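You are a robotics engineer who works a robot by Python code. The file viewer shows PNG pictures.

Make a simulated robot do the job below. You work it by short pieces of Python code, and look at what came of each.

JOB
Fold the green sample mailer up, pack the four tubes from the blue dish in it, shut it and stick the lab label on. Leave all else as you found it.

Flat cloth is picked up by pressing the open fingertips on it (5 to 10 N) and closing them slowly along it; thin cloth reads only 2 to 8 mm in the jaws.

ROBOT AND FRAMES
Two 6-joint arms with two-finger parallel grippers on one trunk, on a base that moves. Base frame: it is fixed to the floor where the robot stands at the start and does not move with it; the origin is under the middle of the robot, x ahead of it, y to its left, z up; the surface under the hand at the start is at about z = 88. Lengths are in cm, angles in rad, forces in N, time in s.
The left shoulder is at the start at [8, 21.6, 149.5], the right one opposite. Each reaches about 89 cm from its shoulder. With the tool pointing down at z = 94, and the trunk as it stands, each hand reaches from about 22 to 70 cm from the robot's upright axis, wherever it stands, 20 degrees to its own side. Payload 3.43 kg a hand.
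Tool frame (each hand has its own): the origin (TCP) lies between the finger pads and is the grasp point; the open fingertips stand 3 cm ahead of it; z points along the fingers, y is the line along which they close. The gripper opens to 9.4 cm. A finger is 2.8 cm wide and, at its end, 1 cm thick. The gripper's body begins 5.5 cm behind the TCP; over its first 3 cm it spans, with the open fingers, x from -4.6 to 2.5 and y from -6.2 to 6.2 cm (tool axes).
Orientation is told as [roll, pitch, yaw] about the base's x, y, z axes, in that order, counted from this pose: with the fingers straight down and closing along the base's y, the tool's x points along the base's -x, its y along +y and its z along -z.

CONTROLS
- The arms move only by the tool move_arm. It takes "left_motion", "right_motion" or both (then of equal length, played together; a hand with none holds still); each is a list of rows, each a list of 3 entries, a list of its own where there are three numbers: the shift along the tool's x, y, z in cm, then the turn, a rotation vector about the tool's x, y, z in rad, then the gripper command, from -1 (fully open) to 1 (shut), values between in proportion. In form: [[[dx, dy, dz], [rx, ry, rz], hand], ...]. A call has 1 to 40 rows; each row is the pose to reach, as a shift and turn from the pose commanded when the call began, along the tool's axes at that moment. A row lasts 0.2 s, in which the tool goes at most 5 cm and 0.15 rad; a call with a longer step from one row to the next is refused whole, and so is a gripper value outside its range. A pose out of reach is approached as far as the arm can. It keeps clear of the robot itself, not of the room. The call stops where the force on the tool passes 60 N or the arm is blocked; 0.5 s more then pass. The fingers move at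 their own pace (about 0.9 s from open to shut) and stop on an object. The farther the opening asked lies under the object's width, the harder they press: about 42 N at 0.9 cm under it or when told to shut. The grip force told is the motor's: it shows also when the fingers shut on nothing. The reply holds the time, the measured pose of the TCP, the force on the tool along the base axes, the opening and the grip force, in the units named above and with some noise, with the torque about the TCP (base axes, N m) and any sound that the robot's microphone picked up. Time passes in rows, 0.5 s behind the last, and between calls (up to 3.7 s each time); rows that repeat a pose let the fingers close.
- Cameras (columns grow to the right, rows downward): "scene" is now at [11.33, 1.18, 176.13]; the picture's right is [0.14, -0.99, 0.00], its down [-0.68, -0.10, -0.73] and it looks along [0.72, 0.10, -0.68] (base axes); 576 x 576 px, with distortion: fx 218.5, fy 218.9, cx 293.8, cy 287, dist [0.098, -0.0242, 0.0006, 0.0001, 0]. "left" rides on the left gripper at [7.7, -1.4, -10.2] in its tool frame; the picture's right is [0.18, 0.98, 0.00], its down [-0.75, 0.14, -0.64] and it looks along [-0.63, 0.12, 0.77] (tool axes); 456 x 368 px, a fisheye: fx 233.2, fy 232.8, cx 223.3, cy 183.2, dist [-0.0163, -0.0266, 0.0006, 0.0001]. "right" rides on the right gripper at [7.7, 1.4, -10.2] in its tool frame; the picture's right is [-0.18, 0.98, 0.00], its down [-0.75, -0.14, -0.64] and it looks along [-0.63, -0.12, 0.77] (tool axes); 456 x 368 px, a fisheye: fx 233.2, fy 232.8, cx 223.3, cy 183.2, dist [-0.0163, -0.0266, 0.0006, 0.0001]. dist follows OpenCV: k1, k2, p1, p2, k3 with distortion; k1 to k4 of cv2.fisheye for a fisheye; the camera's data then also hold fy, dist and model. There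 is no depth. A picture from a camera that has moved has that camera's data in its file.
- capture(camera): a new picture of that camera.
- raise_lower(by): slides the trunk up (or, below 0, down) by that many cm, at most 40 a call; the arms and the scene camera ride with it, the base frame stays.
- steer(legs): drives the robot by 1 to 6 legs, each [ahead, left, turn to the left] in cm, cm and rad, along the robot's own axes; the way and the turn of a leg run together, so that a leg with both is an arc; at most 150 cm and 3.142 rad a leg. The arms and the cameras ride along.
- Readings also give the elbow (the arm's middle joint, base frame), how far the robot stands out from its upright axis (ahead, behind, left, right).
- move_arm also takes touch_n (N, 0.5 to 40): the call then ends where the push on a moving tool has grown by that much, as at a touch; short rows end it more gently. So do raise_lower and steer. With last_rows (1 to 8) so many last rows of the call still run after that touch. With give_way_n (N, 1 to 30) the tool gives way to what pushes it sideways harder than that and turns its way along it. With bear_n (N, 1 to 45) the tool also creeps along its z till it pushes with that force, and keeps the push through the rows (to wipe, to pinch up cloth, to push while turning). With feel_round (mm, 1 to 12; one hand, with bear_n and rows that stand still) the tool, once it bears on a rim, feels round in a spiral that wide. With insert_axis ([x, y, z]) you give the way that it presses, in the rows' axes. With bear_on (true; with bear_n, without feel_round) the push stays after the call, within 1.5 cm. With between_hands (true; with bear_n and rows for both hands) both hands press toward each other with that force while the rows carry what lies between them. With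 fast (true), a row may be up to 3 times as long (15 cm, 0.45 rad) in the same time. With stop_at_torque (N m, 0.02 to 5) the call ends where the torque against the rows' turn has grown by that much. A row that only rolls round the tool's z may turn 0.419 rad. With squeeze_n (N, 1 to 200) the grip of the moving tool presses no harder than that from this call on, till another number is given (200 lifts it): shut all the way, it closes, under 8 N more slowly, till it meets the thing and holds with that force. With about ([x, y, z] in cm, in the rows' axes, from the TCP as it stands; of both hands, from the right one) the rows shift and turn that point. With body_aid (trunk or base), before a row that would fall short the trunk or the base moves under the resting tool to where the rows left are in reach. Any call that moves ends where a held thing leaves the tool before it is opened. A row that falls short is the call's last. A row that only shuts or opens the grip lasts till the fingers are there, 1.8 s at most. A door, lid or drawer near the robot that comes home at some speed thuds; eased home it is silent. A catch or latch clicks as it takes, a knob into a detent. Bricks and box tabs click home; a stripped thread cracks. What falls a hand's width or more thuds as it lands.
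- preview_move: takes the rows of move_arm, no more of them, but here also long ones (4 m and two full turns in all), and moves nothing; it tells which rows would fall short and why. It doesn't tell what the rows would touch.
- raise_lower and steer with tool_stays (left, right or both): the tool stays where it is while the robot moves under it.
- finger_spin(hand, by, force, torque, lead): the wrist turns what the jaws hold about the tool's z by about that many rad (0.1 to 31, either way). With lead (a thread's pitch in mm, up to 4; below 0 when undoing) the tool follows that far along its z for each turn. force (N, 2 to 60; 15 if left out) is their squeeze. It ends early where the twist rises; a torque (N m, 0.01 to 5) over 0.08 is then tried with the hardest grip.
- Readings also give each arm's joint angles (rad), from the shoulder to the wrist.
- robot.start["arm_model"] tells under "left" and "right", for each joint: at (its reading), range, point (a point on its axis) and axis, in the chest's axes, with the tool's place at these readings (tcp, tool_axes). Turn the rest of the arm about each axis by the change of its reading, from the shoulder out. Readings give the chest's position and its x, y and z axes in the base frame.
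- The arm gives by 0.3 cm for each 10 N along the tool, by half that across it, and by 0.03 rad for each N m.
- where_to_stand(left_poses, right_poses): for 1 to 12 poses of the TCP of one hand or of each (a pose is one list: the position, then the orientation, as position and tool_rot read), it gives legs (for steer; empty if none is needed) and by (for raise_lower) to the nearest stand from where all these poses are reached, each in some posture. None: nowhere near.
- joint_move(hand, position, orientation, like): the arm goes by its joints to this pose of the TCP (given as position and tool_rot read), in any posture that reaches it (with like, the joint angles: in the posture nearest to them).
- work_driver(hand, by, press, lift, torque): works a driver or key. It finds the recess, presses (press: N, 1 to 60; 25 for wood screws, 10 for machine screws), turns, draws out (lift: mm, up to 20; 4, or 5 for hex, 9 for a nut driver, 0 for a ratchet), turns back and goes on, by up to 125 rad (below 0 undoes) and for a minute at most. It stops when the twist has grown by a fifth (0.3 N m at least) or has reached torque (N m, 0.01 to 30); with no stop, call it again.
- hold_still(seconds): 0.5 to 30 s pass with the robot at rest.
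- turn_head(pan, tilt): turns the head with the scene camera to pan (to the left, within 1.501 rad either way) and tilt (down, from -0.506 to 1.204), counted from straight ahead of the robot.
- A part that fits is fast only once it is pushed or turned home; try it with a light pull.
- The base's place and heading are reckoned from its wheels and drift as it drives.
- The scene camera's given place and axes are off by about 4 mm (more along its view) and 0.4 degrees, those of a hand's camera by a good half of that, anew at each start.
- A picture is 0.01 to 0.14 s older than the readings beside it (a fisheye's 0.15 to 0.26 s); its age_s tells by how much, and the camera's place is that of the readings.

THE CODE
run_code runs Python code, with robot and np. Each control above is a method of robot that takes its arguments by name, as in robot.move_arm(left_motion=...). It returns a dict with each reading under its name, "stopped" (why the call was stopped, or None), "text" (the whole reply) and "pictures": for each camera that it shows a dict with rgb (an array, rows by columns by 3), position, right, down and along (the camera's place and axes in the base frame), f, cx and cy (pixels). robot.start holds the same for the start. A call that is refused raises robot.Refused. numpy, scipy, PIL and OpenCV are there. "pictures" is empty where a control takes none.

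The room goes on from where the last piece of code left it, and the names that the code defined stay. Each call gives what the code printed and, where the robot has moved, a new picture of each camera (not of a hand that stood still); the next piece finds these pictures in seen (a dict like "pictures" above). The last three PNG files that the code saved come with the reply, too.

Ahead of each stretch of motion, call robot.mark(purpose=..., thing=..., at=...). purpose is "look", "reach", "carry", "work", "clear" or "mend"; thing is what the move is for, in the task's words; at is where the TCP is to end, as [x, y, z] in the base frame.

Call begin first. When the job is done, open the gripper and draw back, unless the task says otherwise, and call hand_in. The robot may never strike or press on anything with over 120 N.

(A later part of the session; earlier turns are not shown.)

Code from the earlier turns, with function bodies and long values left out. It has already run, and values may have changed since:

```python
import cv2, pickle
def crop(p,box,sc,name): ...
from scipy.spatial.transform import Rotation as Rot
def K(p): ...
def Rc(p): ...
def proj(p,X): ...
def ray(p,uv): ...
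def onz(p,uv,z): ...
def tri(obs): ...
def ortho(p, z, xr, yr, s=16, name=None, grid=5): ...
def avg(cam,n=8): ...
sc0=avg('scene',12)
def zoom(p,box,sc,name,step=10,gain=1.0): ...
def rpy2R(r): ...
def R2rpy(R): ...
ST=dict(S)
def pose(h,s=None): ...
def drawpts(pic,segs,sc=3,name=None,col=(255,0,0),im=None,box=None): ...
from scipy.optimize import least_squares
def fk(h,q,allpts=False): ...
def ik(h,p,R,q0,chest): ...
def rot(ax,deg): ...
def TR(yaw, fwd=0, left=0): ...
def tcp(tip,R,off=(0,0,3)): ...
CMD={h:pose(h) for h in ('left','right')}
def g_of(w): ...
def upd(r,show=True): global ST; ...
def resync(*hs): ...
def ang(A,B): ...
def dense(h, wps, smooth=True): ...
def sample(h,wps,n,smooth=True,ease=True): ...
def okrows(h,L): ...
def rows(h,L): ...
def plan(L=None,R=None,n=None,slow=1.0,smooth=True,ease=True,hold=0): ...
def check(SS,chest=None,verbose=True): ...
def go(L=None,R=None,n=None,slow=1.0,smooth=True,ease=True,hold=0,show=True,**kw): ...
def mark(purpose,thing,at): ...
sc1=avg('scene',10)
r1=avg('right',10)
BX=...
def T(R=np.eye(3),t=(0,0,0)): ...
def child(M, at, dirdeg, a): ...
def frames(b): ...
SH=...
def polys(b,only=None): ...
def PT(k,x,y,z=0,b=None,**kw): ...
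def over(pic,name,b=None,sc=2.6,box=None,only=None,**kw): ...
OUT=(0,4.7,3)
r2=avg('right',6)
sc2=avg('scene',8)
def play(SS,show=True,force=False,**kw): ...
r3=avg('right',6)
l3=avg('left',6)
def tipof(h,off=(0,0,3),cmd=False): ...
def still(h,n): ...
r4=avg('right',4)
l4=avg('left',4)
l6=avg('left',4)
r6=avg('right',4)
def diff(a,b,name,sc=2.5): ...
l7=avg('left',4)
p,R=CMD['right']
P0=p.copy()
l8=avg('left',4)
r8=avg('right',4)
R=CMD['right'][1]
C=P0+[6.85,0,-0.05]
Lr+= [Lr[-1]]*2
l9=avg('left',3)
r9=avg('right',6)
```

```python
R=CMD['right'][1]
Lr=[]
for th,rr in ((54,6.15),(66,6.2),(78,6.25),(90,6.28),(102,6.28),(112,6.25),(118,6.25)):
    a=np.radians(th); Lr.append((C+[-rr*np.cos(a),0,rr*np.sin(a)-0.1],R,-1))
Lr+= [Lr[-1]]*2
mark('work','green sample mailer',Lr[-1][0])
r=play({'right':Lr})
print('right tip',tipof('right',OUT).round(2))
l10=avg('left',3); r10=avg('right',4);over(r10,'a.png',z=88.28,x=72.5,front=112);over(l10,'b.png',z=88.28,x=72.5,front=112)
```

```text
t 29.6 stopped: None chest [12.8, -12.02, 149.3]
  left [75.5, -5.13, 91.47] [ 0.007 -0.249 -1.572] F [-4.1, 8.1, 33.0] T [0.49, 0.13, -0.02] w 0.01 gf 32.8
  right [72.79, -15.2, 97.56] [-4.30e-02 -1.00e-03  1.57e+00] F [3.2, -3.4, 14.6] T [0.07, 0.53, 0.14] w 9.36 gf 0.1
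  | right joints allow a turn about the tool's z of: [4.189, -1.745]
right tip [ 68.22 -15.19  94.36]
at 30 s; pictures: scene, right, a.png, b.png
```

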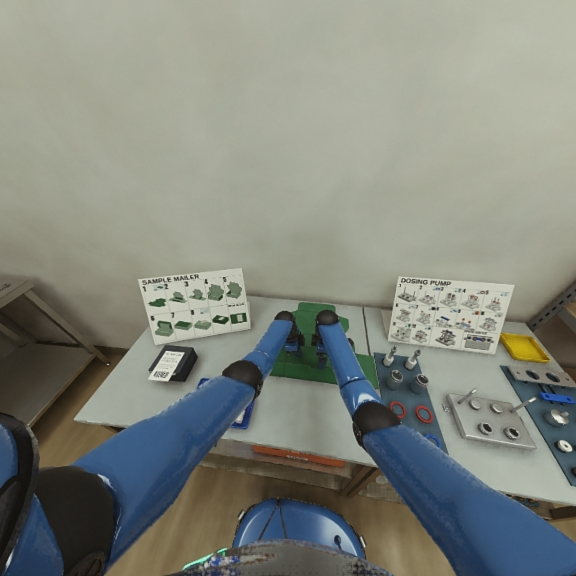

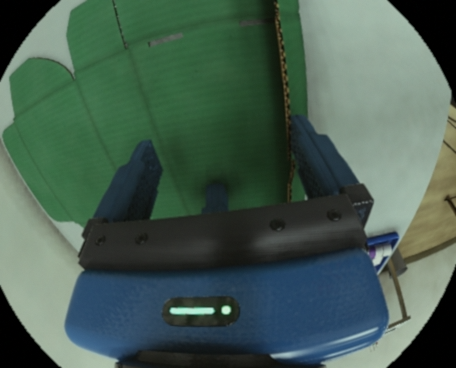

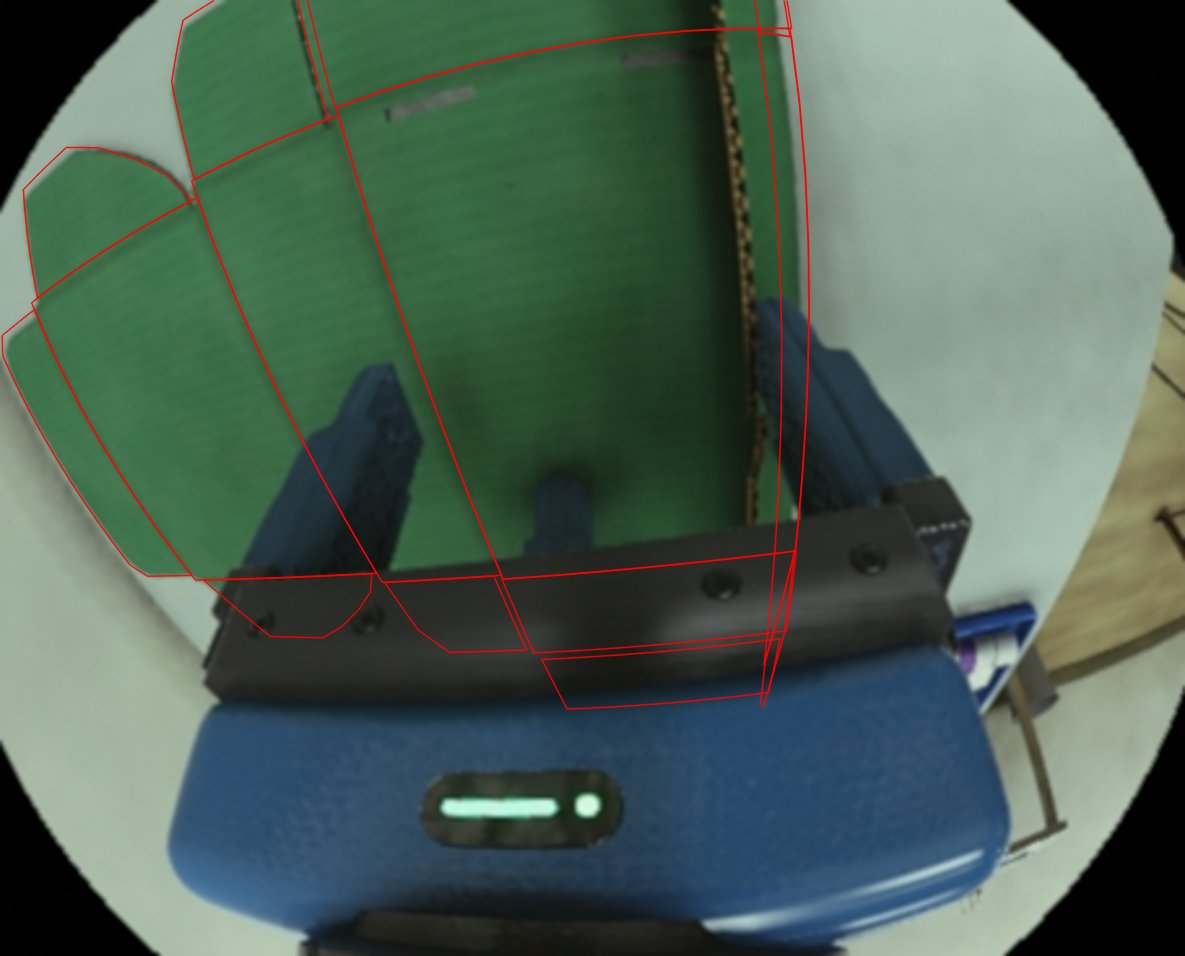

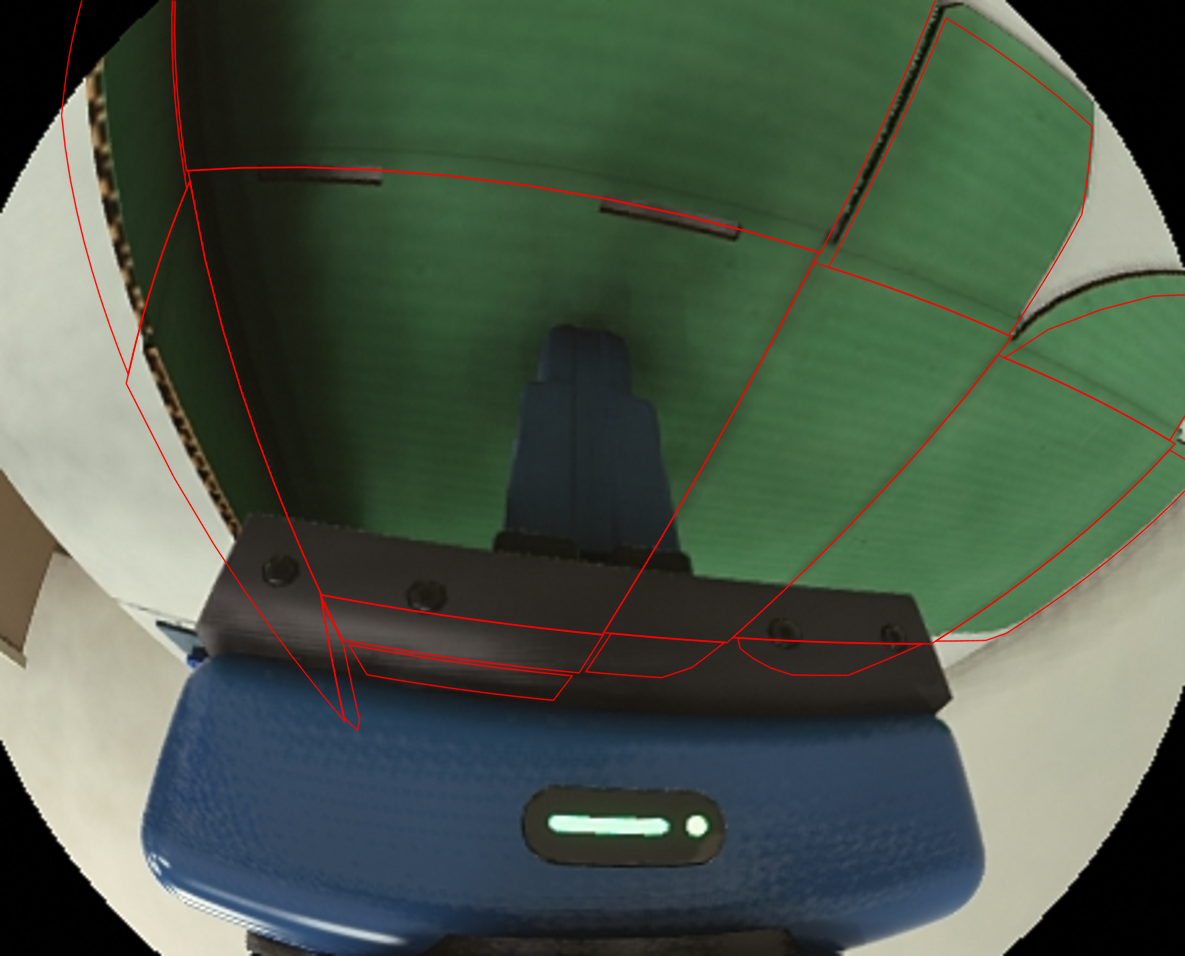

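```python
R=CMD['right'][1]
Lr=[]
for th,rr in ((112,6.7),(100,7.1),(88,7.7),(80,8.3)):
    a=np.radians(th); Lr.append((C+[-rr*np.cos(a),0,rr*np.sin(a)-0.1],R,-1))
mark('clear','green sample mailer',Lr[-1][0])
r=play({'right':Lr})
l11=avg('left',3); r11=avg('right',4);over(r11,'a.png',z=88.28,x=72.6,front=90);over(l11,'b.png',z=88.28,x=72.6,front=90)
```

```text
t 30.8 stopped: None chest [12.84, -11.97, 149.31]
  left [75.5, -5.12, 91.47] [ 0.005 -0.248 -1.57 ] F [-4.1, 8.2, 35.2] T [0.5, 0.15, 0.05] w 0.01 gf 33.1
  right [68.21, -15.31, 99.48] [-0.056  0.005  1.569] F [-0.3, -0.1, 0.0] T [0.03, 0.0, -0.01] w 9.4 gf 0.0
  | right joints allow a turn about the tool's z of: [4.189, -1.745]
at 31 s; pictures: scene, right, a.png, b.png
```

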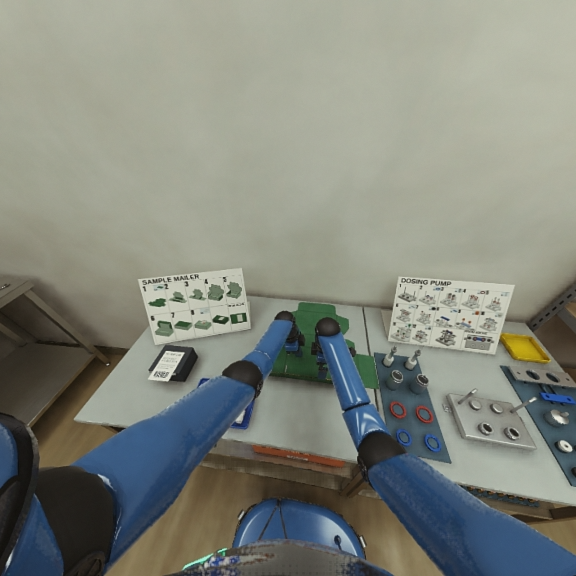

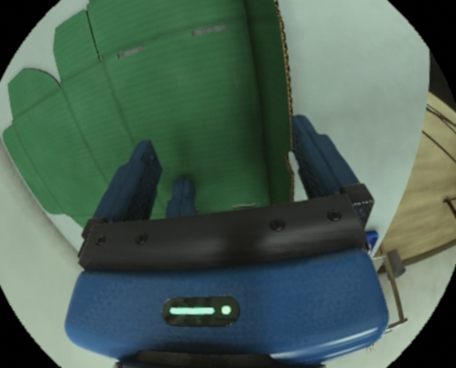

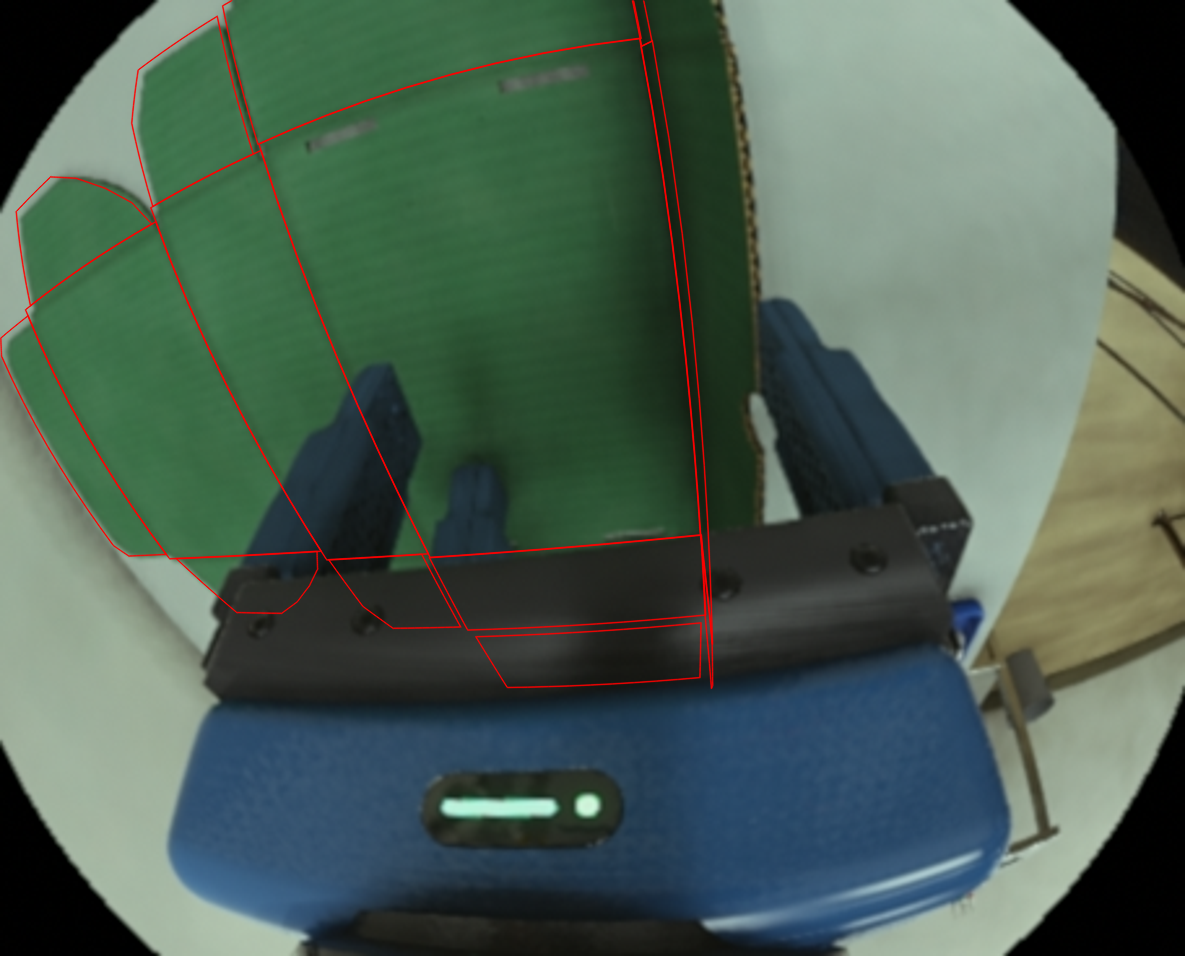

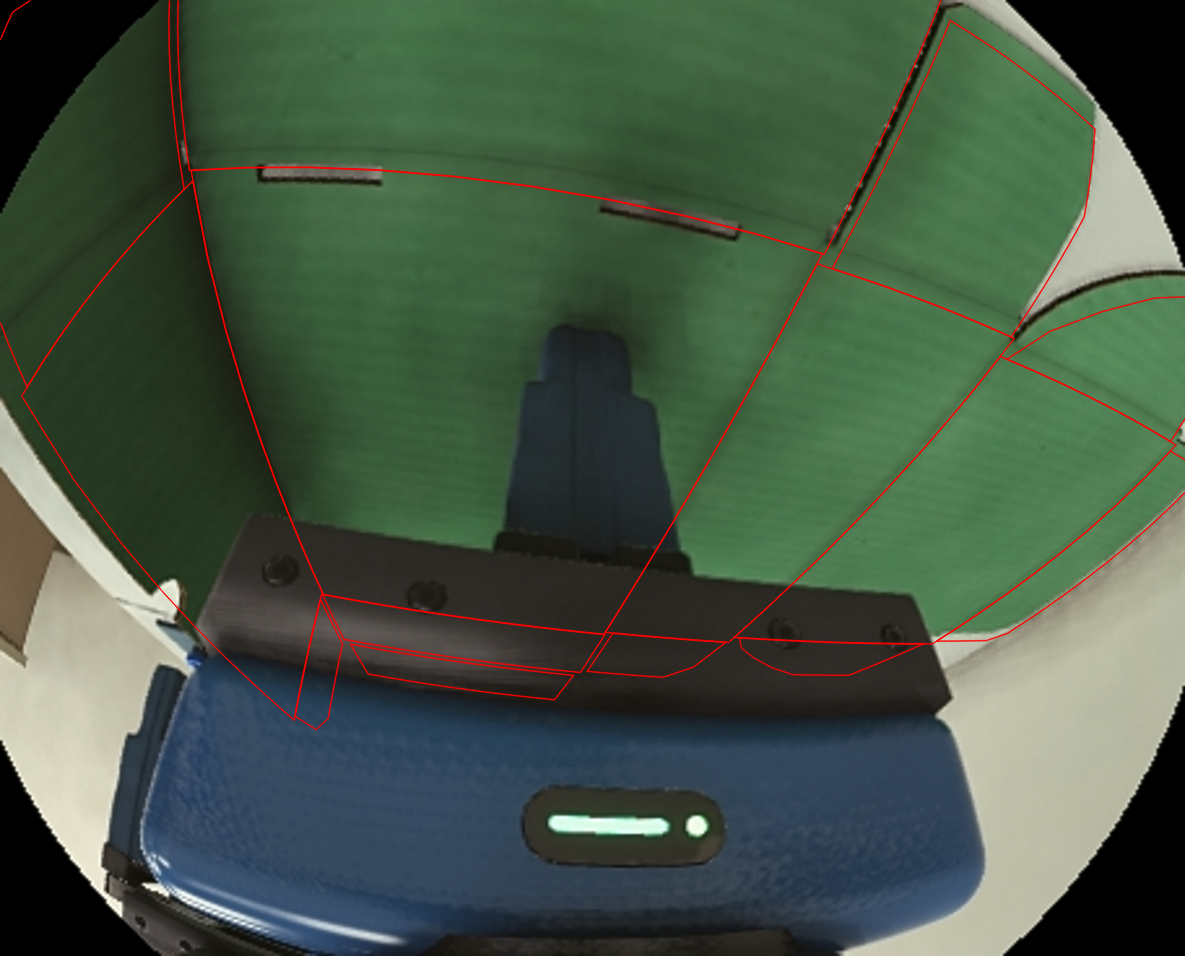

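```python
def greenness(rgb):
    a=rgb.astype(float)+4; return (a[...,1]-(a[...,0]+a[...,2])/2)/a.sum(-1)*3
def slot_uv(p,c):
    s=30; xr=(c[0]-2.5,c[0]+2.5); yr=(c[1]-1.3,c[1]+1.3)
    uv=proj(p,[[xr[0],yr[0],88.28],[xr[1],yr[1],88.28],[xr[0],yr[1],88.28],[xr[1],yr[0],88.28]])
    if uv.min()<2: return None
    im=ortho(p,88.28,xr,yr,s,grid=0); g=greenness(im); bg=np.median(g)
    if bg<0.25: return None
    w=np.clip((bg-g)/bg-0.3,0,None)
    n,lab,st,_=cv2.connectedComponentsWithStats((w>0.08).astype(np.uint8))
    if n<2: return None
    k=1+np.argmax(st[1:,4]); x0,y0,ww,hh,ar=st[k]
    if x0==0 or y0==0 or x0+ww>=w.shape[1] or y0+hh>=w.shape[0] or not 70<hh<120 or ww>35: return None
    m=(lab==k); rr,cc=np.nonzero(m); X=np.array([xr[1]-rr.mean()/s,yr[1]-cc.mean()/s,88.28]); return proj(p,X),X
PIC={'r1':(r1,'right',0),'r2':(r2,'right',0),'r3':(r3,'right',0),'l3':(l3,'left',0),'sc1':(sc1,'scene',0),'sc2':(sc2,'scene',0),'r4':(r4,'right',0),'l4':(l4,'left',0),
     'r6':(r6,'right',1),'l6':(l6,'left',1),'r8':(r8,'right',2),'l8':(l8,'left',2),'r9':(r9,'right',3),'l9':(l9,'left',3),'r10':(r10,'right',3),'r11':(r11,'right',3),'l11':(l11,'left',3)}
OBS=[]
for k,(p,cam,ep) in PIC.items():
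    o=[]
    for su in (-1,1):
        for sv in (-1,1):
            res=slot_uv(p,(72.4+su*3.8-(0.9 if cam=='scene' else 0),-12.1+sv*10.8))
            if res: OBS.append((k,su,sv,res[0])); o.append((su,sv,res[1][:2].round(2).tolist()))
    print(k,o)
```

```text
r1 [(-1, -1, [68.64, -22.93]), (-1, 1, [68.74, -1.5]), (1, -1, [76.27, -22.98]), (1, 1, [76.34, -1.53])]
r2 [(-1, -1, [68.56, -22.85]), (-1, 1, [68.59, -1.41]), (1, -1, [76.14, -22.91]), (1, 1, [76.25, -1.45])]
r3 [(-1, -1, [67.85, -22.6]), (1, -1, [75.16, -22.56])]
l3 [(-1, 1, [68.77, -0.86]), (1, 1, [76.22, -0.9])]
sc1 [(-1, -1, [67.44, -23.37]), (-1, 1, [67.46, -1.46]), (1, -1, [75.21, -23.36]), (1, 1, [75.28, -1.51])]
sc2 [(-1, -1, [67.53, -23.35]), (-1, 1, [67.47, -1.46]), (1, -1, [75.25, -23.35]), (1, 1, [75.27, -1.52])]
r4 [(-1, -1, [67.97, -22.69]), (1, -1, [75.43, -22.73])]
l4 [(-1, 1, [68.54, -1.06]), (1, 1, [76.12, -1.11])]
r6 [(-1, -1, [68.58, -22.76]), (1, -1, [76.02, -22.75])]
l6 [(-1, 1, [68.75, -1.02]), (1, 1, [76.26, -1.04])]
r8 [(-1, -1, [68.34, -22.6]), (1, -1, [75.76, -22.61])]
l8 [(-1, 1, [68.71, -0.98]), (1, 1, [76.18, -1.0])]
r9 [(-1, -1, [68.95, -22.77]), (1, -1, [76.48, -22.79])]
l9 [(-1, 1, [68.96, -0.99]), (1, 1, [76.49, -0.99])]
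r10 [(1, -1, [76.55, -22.73])]
r11 [(-1, -1, [68.62, -22.66]), (1, -1, [76.24, -22.65])]
l11 [(-1, 1, [68.86, -0.99]), (1, 1, [76.39, -1.0])]
at 31 s; pictures: none, as the robot has not moved
```

```python
BX.update(x=72.55,y=-11.9,yaw=-0.1,z=88.28)
def adj(p,x):
    q=dict(p); M=Rc(p); q['position']=p['position']+np.array(x[:3])@M
    M2=Rot.from_rotvec(x[3:6]).as_matrix()@M; q['right'],q['down'],q['along']=M2; return q
ob=[o for o in OBS if o[0] in('sc1','sc2')]
def f(x):
    e=[(proj(adj(PIC[k][0],x),[72.38+su*3.77,-11.95+sv*10.78,88.28])-uv)/0.3 for k,su,sv,uv in ob]
    return np.r_[np.ravel(e),x[:2]/0.35,x[2]/0.8,x[3:]/0.006]
SCX=least_squares(f,np.zeros(6)).x; print(SCX.round(4),f(SCX).round(1))
def cap(cam,n=4):
    p=avg(cam,n); return adj(p,SCX) if cam=='scene' else p
def edge_angle(pic,uv,key,a,b_,rng=(-20,200),**kw):
    r=ray(pic,uv)[0]; best=[]
    for t in np.arange(rng[0],rng[1],0.5):
        bb=dict(BX,**kw); bb[key if key in BX else key]=t
        P1=PT(key,*a,b=bb);P2=PT(key,*b_,b=bb)
        L=np.linspace(P1,P2,60)-pic['position']; d=np.linalg.norm(L-np.outer(L@r,r),axis=1).min(); best.append((d,t))
    d=np.array(best); i=[k for k in range(1,len(d)-1) if d[k,0]<=d[k-1,0] and d[k,0]<=d[k+1,0] and d[k,0]<0.3]
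    return [(d[k,1],round(d[k,0],2)) for k in i][:6]
print(edge_angle(r11,(289,100),'front',(6.8,-11),(6.8,11),(40,140),x=72.43))
print(edge_angle(r10,(283.5,80),'front',(6.8,-11),(6.8,11),(40,150),x=72.75))
print(edge_angle(l11,(30,195),'front',(6.8,-11),(6.8,11),(40,140),x=72.62,y=-11.75))
print(edge_angle(l10,(72,167),'front',(6.8,-11),(6.8,11),(40,150),x=72.62,y=-11.75))
over(cap('scene'),'a.png',box=(235,290,395,420),sc=7,front=78)
```

```text
[-3.3200e-02 -6.9200e-02  1.8502e+00 -2.8000e-03  2.1000e-03 -2.0000e-04] [-0.3 -0.8  0.4 -0.7 -0.2  0.3 -0.1  0.7 -0.1 -0.1  0.4 -0.6 -0.1  0.6
 -0.2  0.6 -0.1 -0.2  2.3 -0.5  0.4 -0. ]
[(np.float64(76.5), np.float64(0.05))]
[(np.float64(117.5), np.float64(0.03))]
[(np.float64(41.5), np.float64(0.12)), (np.float64(44.0), np.float64(0.01)), (np.float64(47.0), np.float64(0.13)), (np.float64(50.0), np.float64(0.23)), (np.float64(75.5), np.float64(0.3)), (np.float64(78.5), np.float64(0.21))]
[(np.float64(117.0), np.float64(0.01))]
at 31 s; pictures: a.png
```

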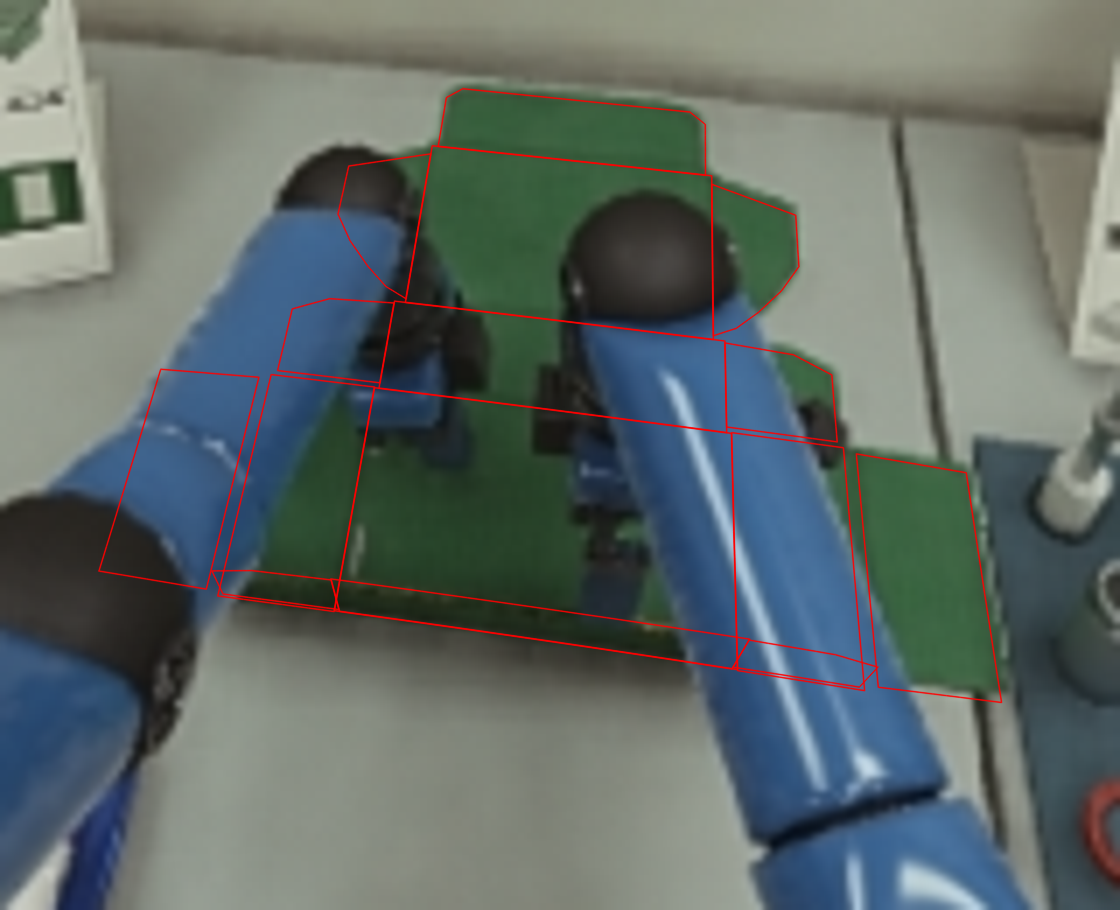

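```python
R=CMD['right'][1]; Hn=np.array([65.25,-15.3,88.2])
def arcpt(th,rr,off=0.15):
    a=np.radians(th); return Hn+rr*np.array([-np.cos(a),0,np.sin(a)])-off*np.array([np.sin(a),0,np.cos(a)])
W=[(tcp([62.7,-15.3,95.6],R,OUT),R),(tcp([62.9,-15.3,94.0],R,OUT),R)]+[(tcp(arcpt(t,5.7),R,OUT),R) for t in (85,100,115,128,138)]
mark('work','green sample mailer',W[-1][0])
r=go(R=W,n=11,hold=2)
print(tipof('right',OUT).round(2)); r12=cap('right'); l12=cap('left')
W=[(tcp(arcpt(t,rr),R,OUT),R) for t,rr in ((125,6.0),(108,6.6),(92,7.4),(84,8.3))]
mark('clear','green sample mailer',W[-1][0])
r=go(R=W,n=5)
r13=cap('right'); l13=cap('left')
over(r12,'a.png',front=135,x=72.7); over(r13,'b.png',front=90,x=72.45)
```

```text
t 33.4 stopped: None chest [12.77, -11.98, 149.31]
  left [75.5, -5.12, 91.47] [ 0.007 -0.248 -1.57 ] F [-2.9, 8.2, 33.3] T [0.48, 0.09, -0.01] w 0.01 gf 32.5
  right [73.67, -15.22, 95.5] [-0.046  0.006  1.571] F [-5.1, -0.9, 3.7] T [-0.01, 0.3, 0.07] w 9.4 gf 0.3
  | right joints allow a turn about the tool's z of: [2.793, -1.745]
[ 69.11 -15.24  92.29]
t 34.9 stopped: None chest [12.84, -11.97, 149.31]
  left [75.51, -5.12, 91.47] [ 0.005 -0.25  -1.57 ] F [-4.8, 8.4, 35.9] T [0.45, 0.16, 0.02] w 0.01 gf 32.9
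  right [68.62, -15.17, 99.59] [-0.056  0.007  1.568] F [0.5, -0.1, -0.4] T [0.0, 0.0, -0.02] w 9.4 gf 0.0
  | right joints allow a turn about the tool's z of: [4.189, -1.745]
at 35 s; pictures: scene, right, a.png, b.png
```

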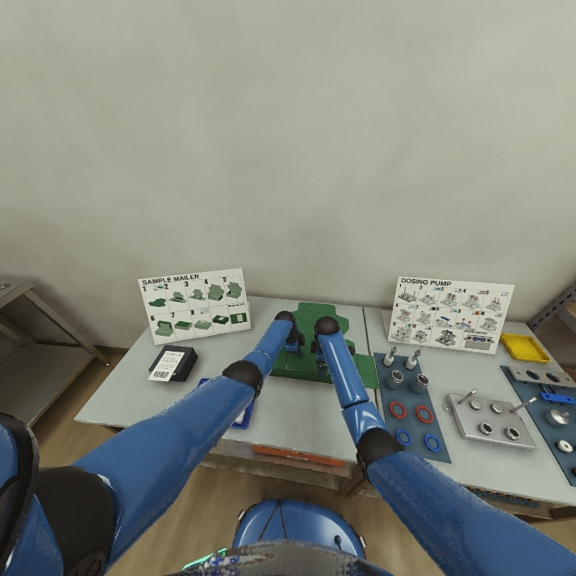

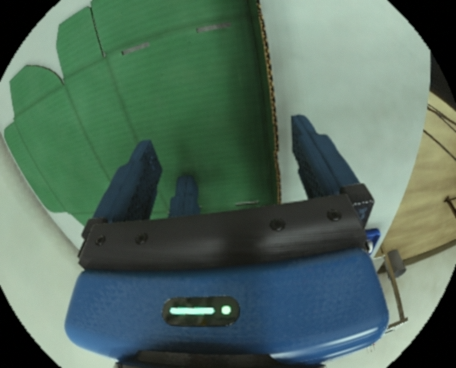

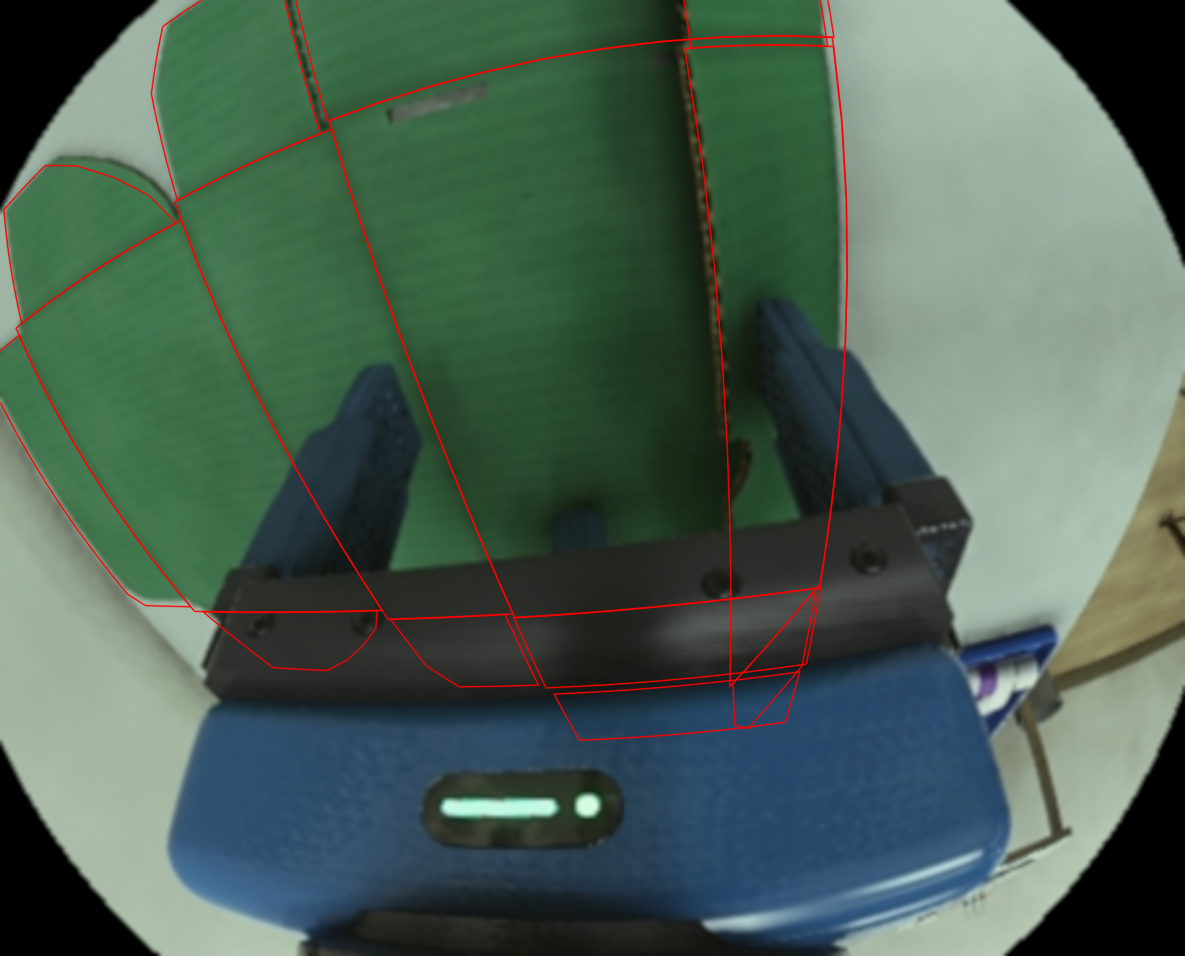

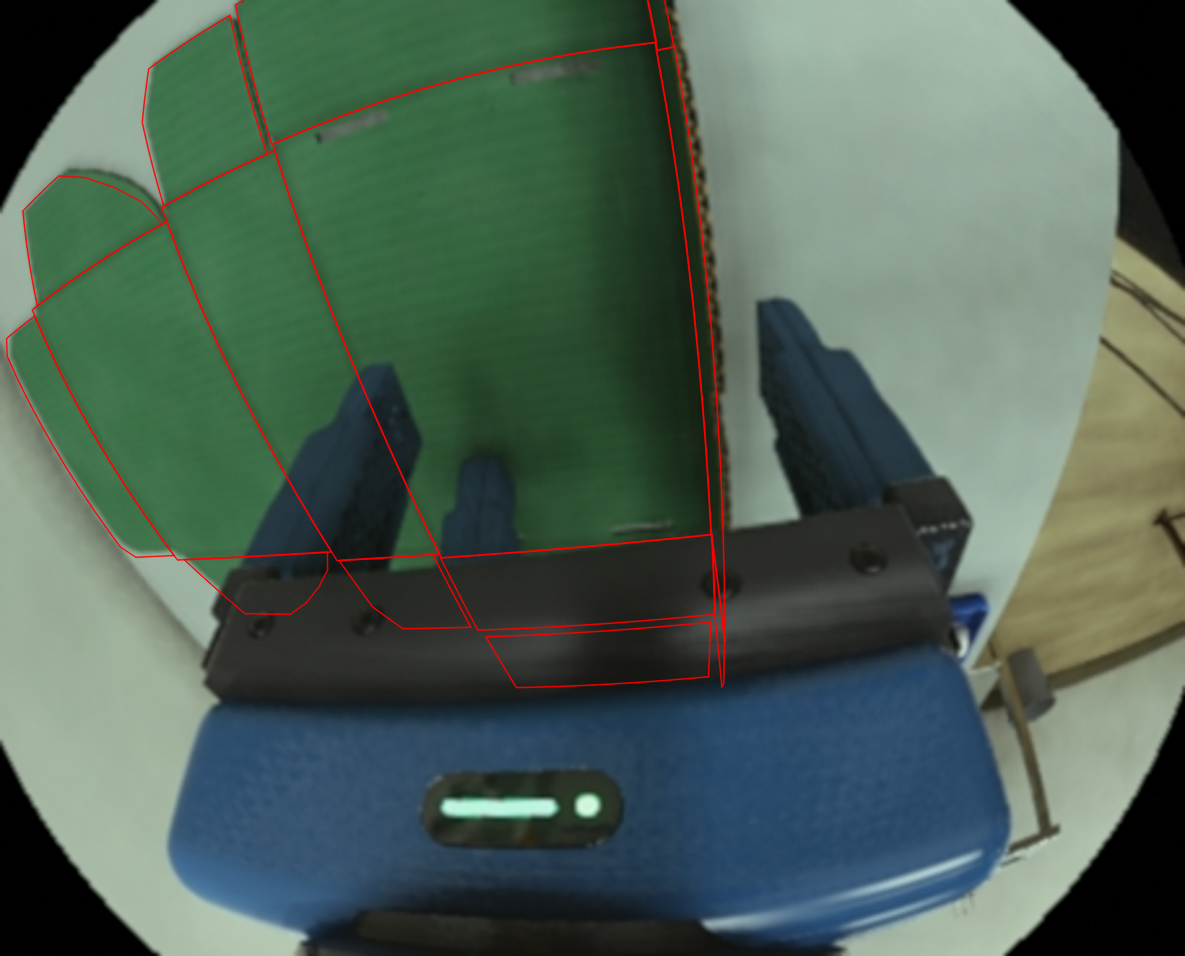

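```python
BX['front']=89
s2=adj(sc2,SCX); s0=adj(sc0,SCX); s1=adj(sc1,SCX)
zoom(s2,(125,255,265,355),7,'a.png')
s3=cap('scene',8); zoom(s3,(365,265,465,400),7,'b.png')
zoom(r1,(0,30,150,260),4,'c.png')
```

```text
at 35 s; pictures: a.png, b.png, c.png
```

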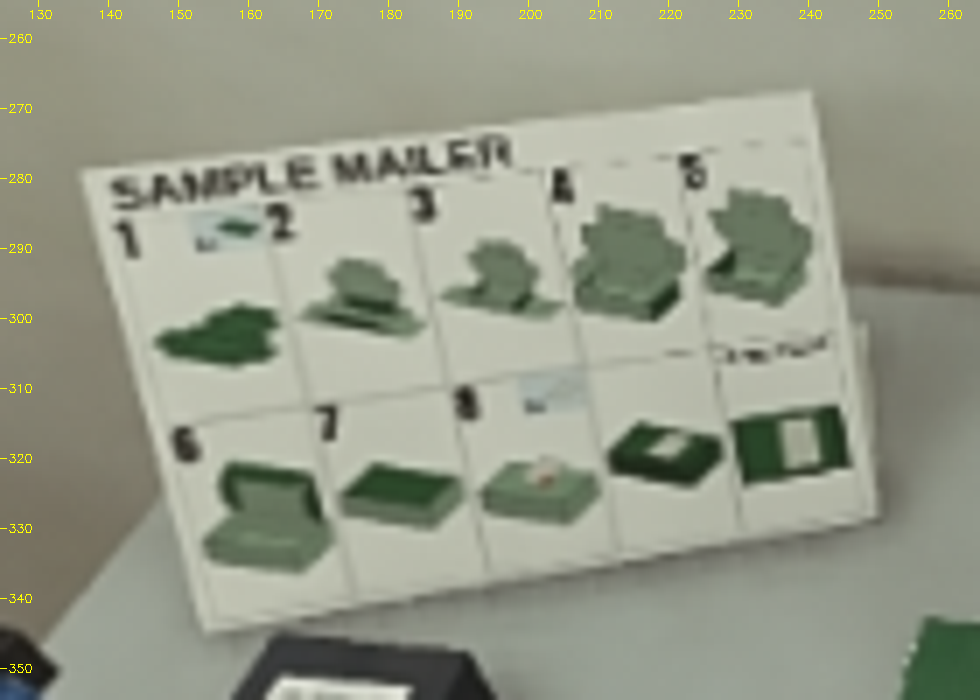

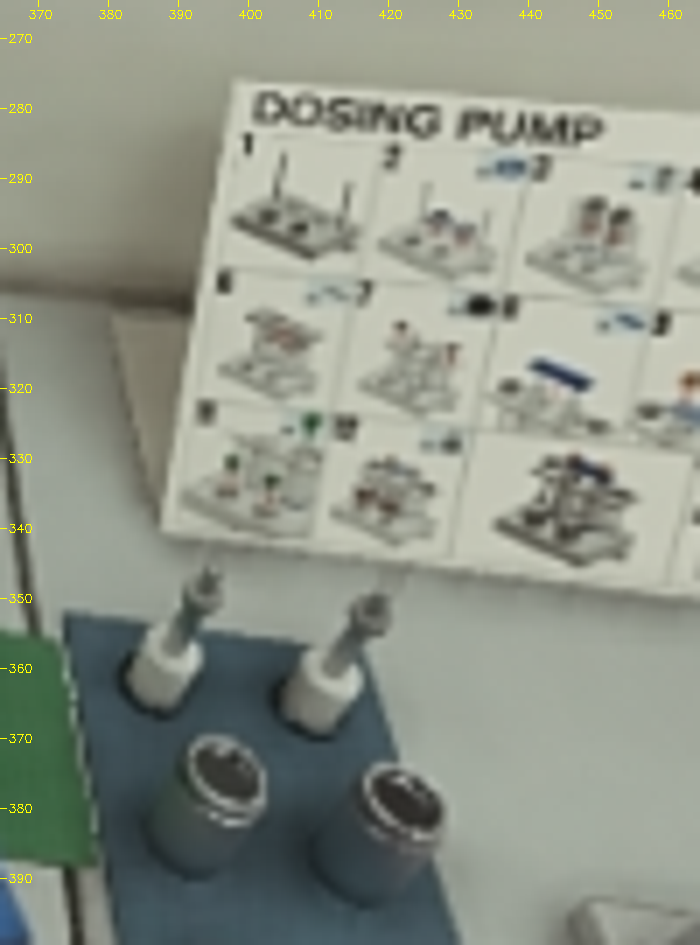

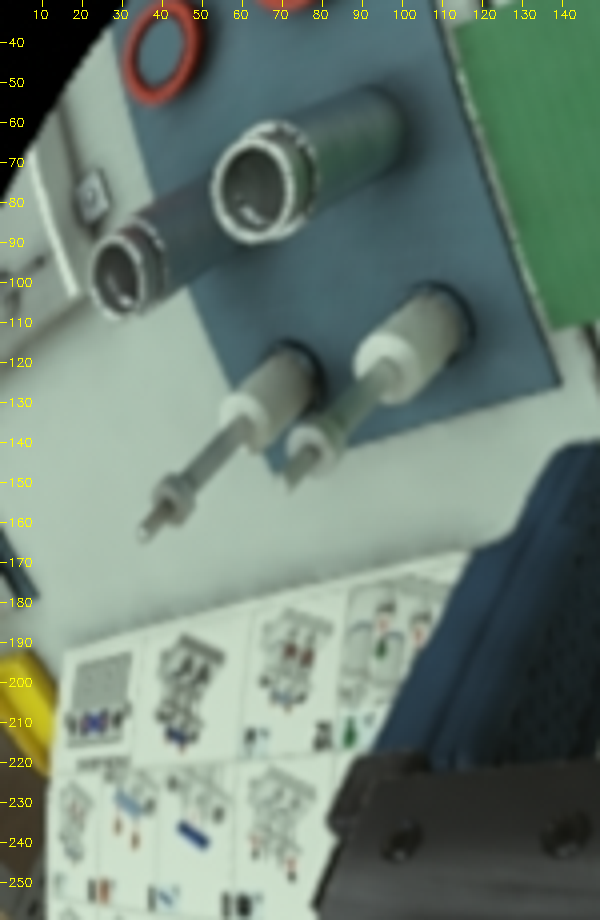

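```python
print('card BR',tri([(s2,(250,328.3)),(r2,(409.5,157.5))]))
print('card TR',tri([(s2,(240.2,267.3)),(r2,(437,284.5))]))
print('card BL',onz(s2,[(153.5,345)],88),'foot',onz(r2,[(396,212)],88))
print('pump card',onz(s3,[(387.3,342),(380,309)],88))
print('cyl top',tri([(s3,(397,374.3)),(r1,(63,77))])); print('piston top',tri([(s3,(394,346)),(r1,(71.5,150))]))
```

```text
card BR (array([86.60852847, 18.88056256, 87.99970551]), [array([-0. ,  0.2]), array([0. , 0.4])])
card TR (array([100.52964965,  23.74784882, 113.95969756]), [array([ 0. , -0.1]), array([ 0.1, -0.1])])
card BL [[73.07555502 58.22004804 88.        ]] foot [[104.33639987  25.03503933  88.        ]]
pump card [[ 88.05057039 -44.84502959  88.        ]
 [107.98202516 -44.726698    88.        ]]
cyl top (array([ 68.38093457, -42.17701717,  96.70594958]), [array([-0.3,  0.3]), array([-0.7,  1. ])])
piston top (array([ 76.89211441, -41.64351938, 101.39482491]), [array([-0.1,  0.2]), array([-0.2,  0.8])])
at 35 s; pictures: none, as the robot has not moved
```

```python
from scipy.spatial import cKDTree
def boxpts(lo,hi,s=0.7):
    ax=[np.linspace(l,h,max(2,int(np.ceil((h-l)/s))+1)) for l,h in zip(lo,hi)]
    G=np.stack(np.meshgrid(*ax,indexing='ij'),-1).reshape(-1,3)
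    m=((np.abs(G-lo)<1e-6)|(np.abs(G-hi)<1e-6)).any(1); return G[m]
def hand_parts(h,w):
    cy=1.4 if h=='right' else -1.4; e=max(5.2,w/2+1.55)
    f=np.r_[boxpts([-1.4,w/2,0],[1.4,w/2+1,3],.45),boxpts([-1.4,w/2,-5.5],[1.4,w/2+1.55,0],.5)]
    return {'f+':f,'f-':f*[1,-1,1],'body':np.r_[boxpts([-4.6,-e,-8.5],[2.5,e,-5.5]),boxpts([-4.8,-5.3,-13.5],[3,5.3,-8.5])],
            'cam':np.r_[boxpts([6.5,cy-2.4,-14],[11,cy+2.4,-9]),boxpts([3,-1.5,-15],[8,1.5,-12.5])]}
def capsule(a,b,r,s=1.2):
    a=np.array(a);b=np.array(b);d=b-a;L=np.linalg.norm(d);d/=L;u=np.cross(d,[.3,.5,.8]);u/=np.linalg.norm(u);v=np.cross(d,u)
    t=np.linspace(0,2*np.pi,int(2*np.pi*r/s),endpoint=False); ring=np.outer(np.cos(t),u)+np.outer(np.sin(t),v)
    o=[a+d*k+r*ring for k in np.linspace(0,L,int(L/s)+2)]
    for e in np.linspace(.25,1.5,6): o+=[b+d*r*np.sin(e)+r*np.cos(e)*ring,a-d*r*np.sin(e)+r*np.cos(e)*ring]
    return np.concatenate(o)
def arm_parts(h,p,R,w,chest,q0=None):
    o={k:v@R.T+p for k,v in hand_parts(h,w).items()}
    q,e,m=ik(h,p,R,ST[h+'_joint angles'] if q0 is None else q0,np.array(chest)); J=fk(h,q,1)[2]+chest
    o['wrist']=capsule(p-R[:,2]*17,p-R[:,2]*20.5,4.7); o['fore']=capsule(J[5],J[3]*0.5+J[4]*.5,4.5); o['elbow']=capsule(J[3],J[2],6)
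    return o,q,e,m
def fill(poly,s=0.4):
    poly=np.array(poly,float); lo,hi=poly.min(0),poly.max(0)
    G=np.stack(np.meshgrid(np.linspace(lo[0],hi[0],int((hi[0]-lo[0])/s)+2),np.linspace(lo[1],hi[1],int((hi[1]-lo[1])/s)+2)),-1).reshape(-1,2)
    c=poly.astype(np.float32); return np.array([g for g in G if cv2.pointPolygonTest(c,(float(g[0]),float(g[1])),True)>-0.02])
FILL={k:fill(v) for k,v in SH.items()}
def box_parts(b):
    F=frames(b); return {k:np.c_[v,np.full(len(v),-0.14)]@F[k][:3,:3].T+F[k][:3,3] for k,v in FILL.items()}
def quad(a,b,c,s=0.8):
    a,b,c=map(np.array,(a,b,c)); return np.array([a+(b-a)*i+(c-a)*j for i in np.linspace(0,1,int(np.linalg.norm(b-a)/s)) for j in np.linspace(0,1,int(np.linalg.norm(c-a)/s))])
ENV={'card':np.r_[quad((86.6,18.9,88),(100.5,23.7,114),(73.1,58.2,88)),quad((86.6,18.9,88),(104.3,25,88),(73.1,58.2,88),1.5)],'card2':quad((88,-44.8,88),(102,-44.8,114),(88,-90,88)),
 'dish':boxpts([46,8.2,88],[61,31,91]),'stand':boxpts([58,37.5,88],[69,49.3,95.4]),'label':boxpts([55.3,39.5,94.8],[66.5,47.2,95.4]),
 'cyl':np.r_[capsule((68.4,-42.2,88),(68.4,-42.2,95),2.5),capsule((68.4,-51,88),(68.4,-51,95),2.5)],'piston':np.r_[capsule((76.9,-41.9,88),(76.9,-41.9,100.3),1.6),capsule((76.9,-51,88),(76.9,-51,100.3),1.6)]}
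ENVT={k:cKDTree(v) for k,v in ENV.items()}
def clear(hs,b=None,chest=None,lim=1.5,q0=None,tag=''):
    # hs: {hand:(p,R,width)}
    chest=np.array(ST['chest position'] if chest is None else chest,float); P_={};msg=[];Q={}
    for h,(p,R,w) in hs.items():
        P_[h],q,e,m=arm_parts(h,np.array(p,float),R,w,chest,(q0 or {}).get(h)); Q[h]=q; msg.append('%s e%.1f m%.2f'%(h[0].upper(),e,m))
    trees=dict(ENVT)
    if b: trees.update({k:cKDTree(v) for k,v in box_parts(b).items()})
    for h,o in P_.items():
        for k,v in o.items():
            z=v[:,2].min()-88
            if z<lim: msg.append('%s.%s/table %.1f'%(h[0].upper(),k,z))
            for k2,t in trees.items():
                d=t.query(v,distance_upper_bound=lim)[0].min()
                if d<lim: msg.append('%s.%s/%s %.1f'%(h[0].upper(),k,k2,d))
    if len(P_)==2:
        best=min(((cKDTree(v).query(v2,distance_upper_bound=8)[0].min(),k,k2) for k,v in P_['left'].items() for k2,v2 in P_['right'].items()))
        if best[0]<8: msg.append('L.%s/R.%s %.1f'%(best[1],best[2],best[0]))
    print(tag,'; '.join(msg)); return Q
def flap_pose(b,psi,s=3.0,r=8.3,n=0.0,side='dL'):
    # TCP on the flap, s from its crease, r along the lid; n off the flap's middle plane toward its inner face
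    F=frames(b)[side]; f=F[:3,0]; m=F[:3,2]; sg=-1 if side=='dL' else 1; rr=sg*F[:3,1]; a=np.radians(psi)
    z=-f*np.cos(a)+rr*np.sin(a); x=rr*np.cos(a)+f*np.sin(a); R=np.stack([x,np.cross(z,x),z],1)
    return F[:3,3]+f*s+rr*r+m*(n-0.14),R
B2=dict(BX,x=70.8,y=-8.8)
RH=TR(90,15); pH=tcp([B2['x']-2,B2['y']+3,88.55],RH)
for zc in (134,):
  q0={'left':[0.1,0.9,0,0.6,-1,-1.2,-1.5]}
  for th,lam,psi,phi in ((8,12,35,38),(25,35,28,38),(50,62,15,38),(80,88,-8,38),(110,97,-8,38),(135,102,-8,38),(89,89,-8,38)):
    b=dict(B2,back=th,lid=lam-th,dL=phi); p,R=flap_pose(b,psi,s=4.2)
    Q=clear({'left':(p,R,0.3),'right':(pH,RH,0)},b,[13.4,-12.2,zc],q0=q0,tag=str((zc,th))); q0=Q; print('     ',p.round(1),Q['left'].round(2))
```

```text
(134, 8) L e5.8 m0.00; R e0.0 m0.28; L.f+/lid 1.0; L.f+/dL 0.2; L.f-/lid 1.0; L.f-/dL 0.2; L.body/table 1.0; L.cam/card 1.2; R.f+/table 0.3; R.f+/base 0.2; R.f-/table 0.5; R.f-/base 0.5; R.body/front 0.8
      [92.4  4.9 93.4] [ 0.08  0.59  0.    1.08  0.75 -0.9  -3.  ]
(134, 25) L e9.0 m0.00; R e0.0 m0.28; L.f+/lid 1.0; L.f+/dL 0.2; L.f-/lid 1.0; L.f-/dL 0.2; R.f+/table 0.3; R.f+/base 0.2; R.f-/table 0.5; R.f-/base 0.5; R.body/front 0.8
      [89.6  4.9 97.9] [ 0.05  0.44  0.    1.41  0.69 -0.86 -3.  ]
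(134, 50) L e13.0 m0.00; R e0.0 m0.28; L.f+/lid 1.0; L.f+/dL 0.2; L.f-/lid 1.0; L.f-/dL 0.2; R.f+/table 0.3; R.f+/base 0.2; R.f-/table 0.5; R.f-/base 0.5; R.body/front 0.8; L.fore/R.wrist 5.7
      [ 84.1   4.9 101.9] [-0.01  0.27  0.    1.74  0.52 -0.8  -3.  ]
(134, 80) L e16.1 m0.00; R e0.0 m0.28; L.f+/lid 1.1; L.f+/dL 0.2; L.f-/lid 1.1; L.f-/dL 0.2; R.f+/table 0.3; R.f+/base 0.2; R.f-/table 0.5; R.f-/base 0.5; R.body/front 0.8; L.fore/R.body 2.0
      [ 77.1   4.9 103.3] [-0.17  0.02  0.    1.94  0.05 -0.53 -3.  ]
(134, 110) L e15.7 m0.00; R e0.0 m0.28; L.f+/lid 1.1; L.f+/dL 0.2; L.f-/lid 1.1; L.f-/dL 0.2; R.f+/table 0.3; R.f+/base 0.2; R.f-/table 0.5; R.f-/base 0.5; R.body/front 0.8; L.f+/R.body 3.8
      [ 72.3   4.9 102.6] [-0.2  -0.15  0.    1.89 -0.19 -0.09 -3.  ]
(134, 135) L e0.0 m0.78; R e0.0 m0.28; L.f+/lid 1.1; L.f+/dL 0.2; L.f-/lid 1.1; L.f-/dL 0.2; L.body/eFL 1.1; R.f+/table 0.3; R.f+/base 0.2; R.f-/table 0.5; R.f-/base 0.5; R.body/front 0.8; R.body/lid 0.7; R.body/tuck 1.3; L.f+/R.body 2.7
      [ 69.2   4.9 100.7] [ 0.32  0.04  0.    1.74 -1.66  1.23 -1.51]
(134, 89) L e0.0 m0.75; R e0.0 m0.28; L.f+/lid 1.1; L.f+/dL 0.2; L.f-/lid 1.1; L.f-/dL 0.2; R.f+/table 0.3; R.f+/base 0.2; R.f-/table 0.5; R.f-/base 0.5; R.body/front 0.8; L.f+/R.body 6.1
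      [ 75.9   4.9 103.4] [ 0.27  0.24  0.    1.65 -1.85  1.26 -1.16]
at 35 s; pictures: none, as the robot has not moved
```

```python
B2=dict(BX,x=70.6,y=-6.2)
LH=TR(-90,16); pH=tcp([B2['x']-2.2,B2['y']-3,88.55],LH)
for zc in (135,):
  q0={'right':[-0.1,0.9,0,0.6,0.7,-1.0,-2.8]}
  for th,lam,psi,phi in ((8,12,30,38),(25,35,22,38),(50,62,8,37),(80,88,-12,35),(110,96,-12,35),(135,100,-12,35),(89,89,-12,35)):
    b=dict(B2,back=th,lid=lam-th,dR=phi); p,R=flap_pose(b,psi,s=4.2,side='dR')
    Q=clear({'right':(p,R,0.3),'left':(pH,LH,0)},b,[13.4,-12.2,zc],q0=q0,tag=str((zc,th)),lim=2); q0=Q; print('     ',p.round(1),Q['right'].round(2))
```

```text
(135, 8) R e4.7 m0.00; L e0.0 m0.27; R.f+/lid 1.0; R.f+/dR 0.2; R.f-/lid 1.0; R.f-/dR 0.2; R.body/table 1.4; L.f+/table 0.5; L.f+/base 0.4; L.f-/table 0.3; L.f-/base 0.3; L.f-/front 1.8; L.body/front 0.8
      [ 92.1 -19.9  93.4] [-0.06  0.63  0.    0.98  0.74 -0.85 -3.  ]
(135, 25) R e7.5 m0.00; L e0.0 m0.27; R.f+/lid 1.0; R.f+/dR 0.2; R.f-/lid 1.0; R.f-/dR 0.2; R.wrist/piston 1.4; L.f+/table 0.5; L.f+/base 0.4; L.f-/table 0.3; L.f-/base 0.3; L.f-/front 1.8; L.body/front 0.8
      [ 89.3 -19.9  97.9] [-0.09  0.47  0.    1.33  0.64 -0.83 -3.  ]
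(135, 50) R e11.3 m0.00; L e0.0 m0.27; R.f+/lid 1.1; R.f+/dR 0.2; R.f-/lid 1.1; R.f-/dR 0.2; L.f+/table 0.5; L.f+/base 0.4; L.f-/table 0.3; L.f-/base 0.3; L.f-/front 1.8; L.body/front 0.8
      [ 83.9 -20.  101.9] [-0.16  0.3   0.    1.68  0.44 -0.81 -3.  ]
(135, 80) R e14.3 m0.00; L e0.0 m0.27; R.f+/lid 1.1; R.f+/dR 0.2; R.f-/lid 1.1; R.f-/dR 0.2; L.f+/table 0.5; L.f+/base 0.4; L.f-/table 0.3; L.f-/base 0.3; L.f-/front 1.8; L.body/front 0.8; L.body/R.fore 5.1
      [ 77.  -20.  103.3] [-0.32  0.07  0.    1.88  0.01 -0.58 -3.  ]
(135, 110) R e13.6 m0.00; L e0.0 m0.27; R.f+/lid 1.1; R.f+/dR 0.2; R.f-/lid 1.1; R.f-/dR 0.2; L.f+/table 0.5; L.f+/base 0.4; L.f-/table 0.3; L.f-/base 0.3; L.f-/front 1.8; L.body/front 0.8; L.body/R.f- 4.2
      [ 72.4 -20.  102.6] [-0.37 -0.09  0.    1.89 -0.18 -0.24 -3.  ]
(135, 135) R e12.8 m0.00; L e0.0 m0.27; R.f+/lid 1.1; R.f+/dR 0.2; R.f-/lid 1.1; R.f-/dR 0.2; R.body/eFR 2.0; L.f+/table 0.5; L.f+/base 0.4; L.f-/table 0.3; L.f-/base 0.3; L.f-/front 1.8; L.body/front 0.8; L.body/lid 1.2; L.body/R.f- 2.7
      [ 69.4 -20.  100.8] [-0.38 -0.18  0.    1.86 -0.28 -0.06 -3.  ]
(135, 89) R e14.1 m0.00; L e0.0 m0.27; R.f+/lid 1.1; R.f+/dR 0.2; R.f-/lid 1.1; R.f-/dR 0.2; L.f+/table 0.5; L.f+/base 0.4; L.f-/table 0.3; L.f-/base 0.3; L.f-/front 1.8; L.body/front 0.8; L.body/R.fore 5.2
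      [ 75.8 -20.  103.4] [-0.33  0.03  0.    1.91 -0.02 -0.54 -3.  ]
at 35 s; pictures: none, as the robot has not moved
```

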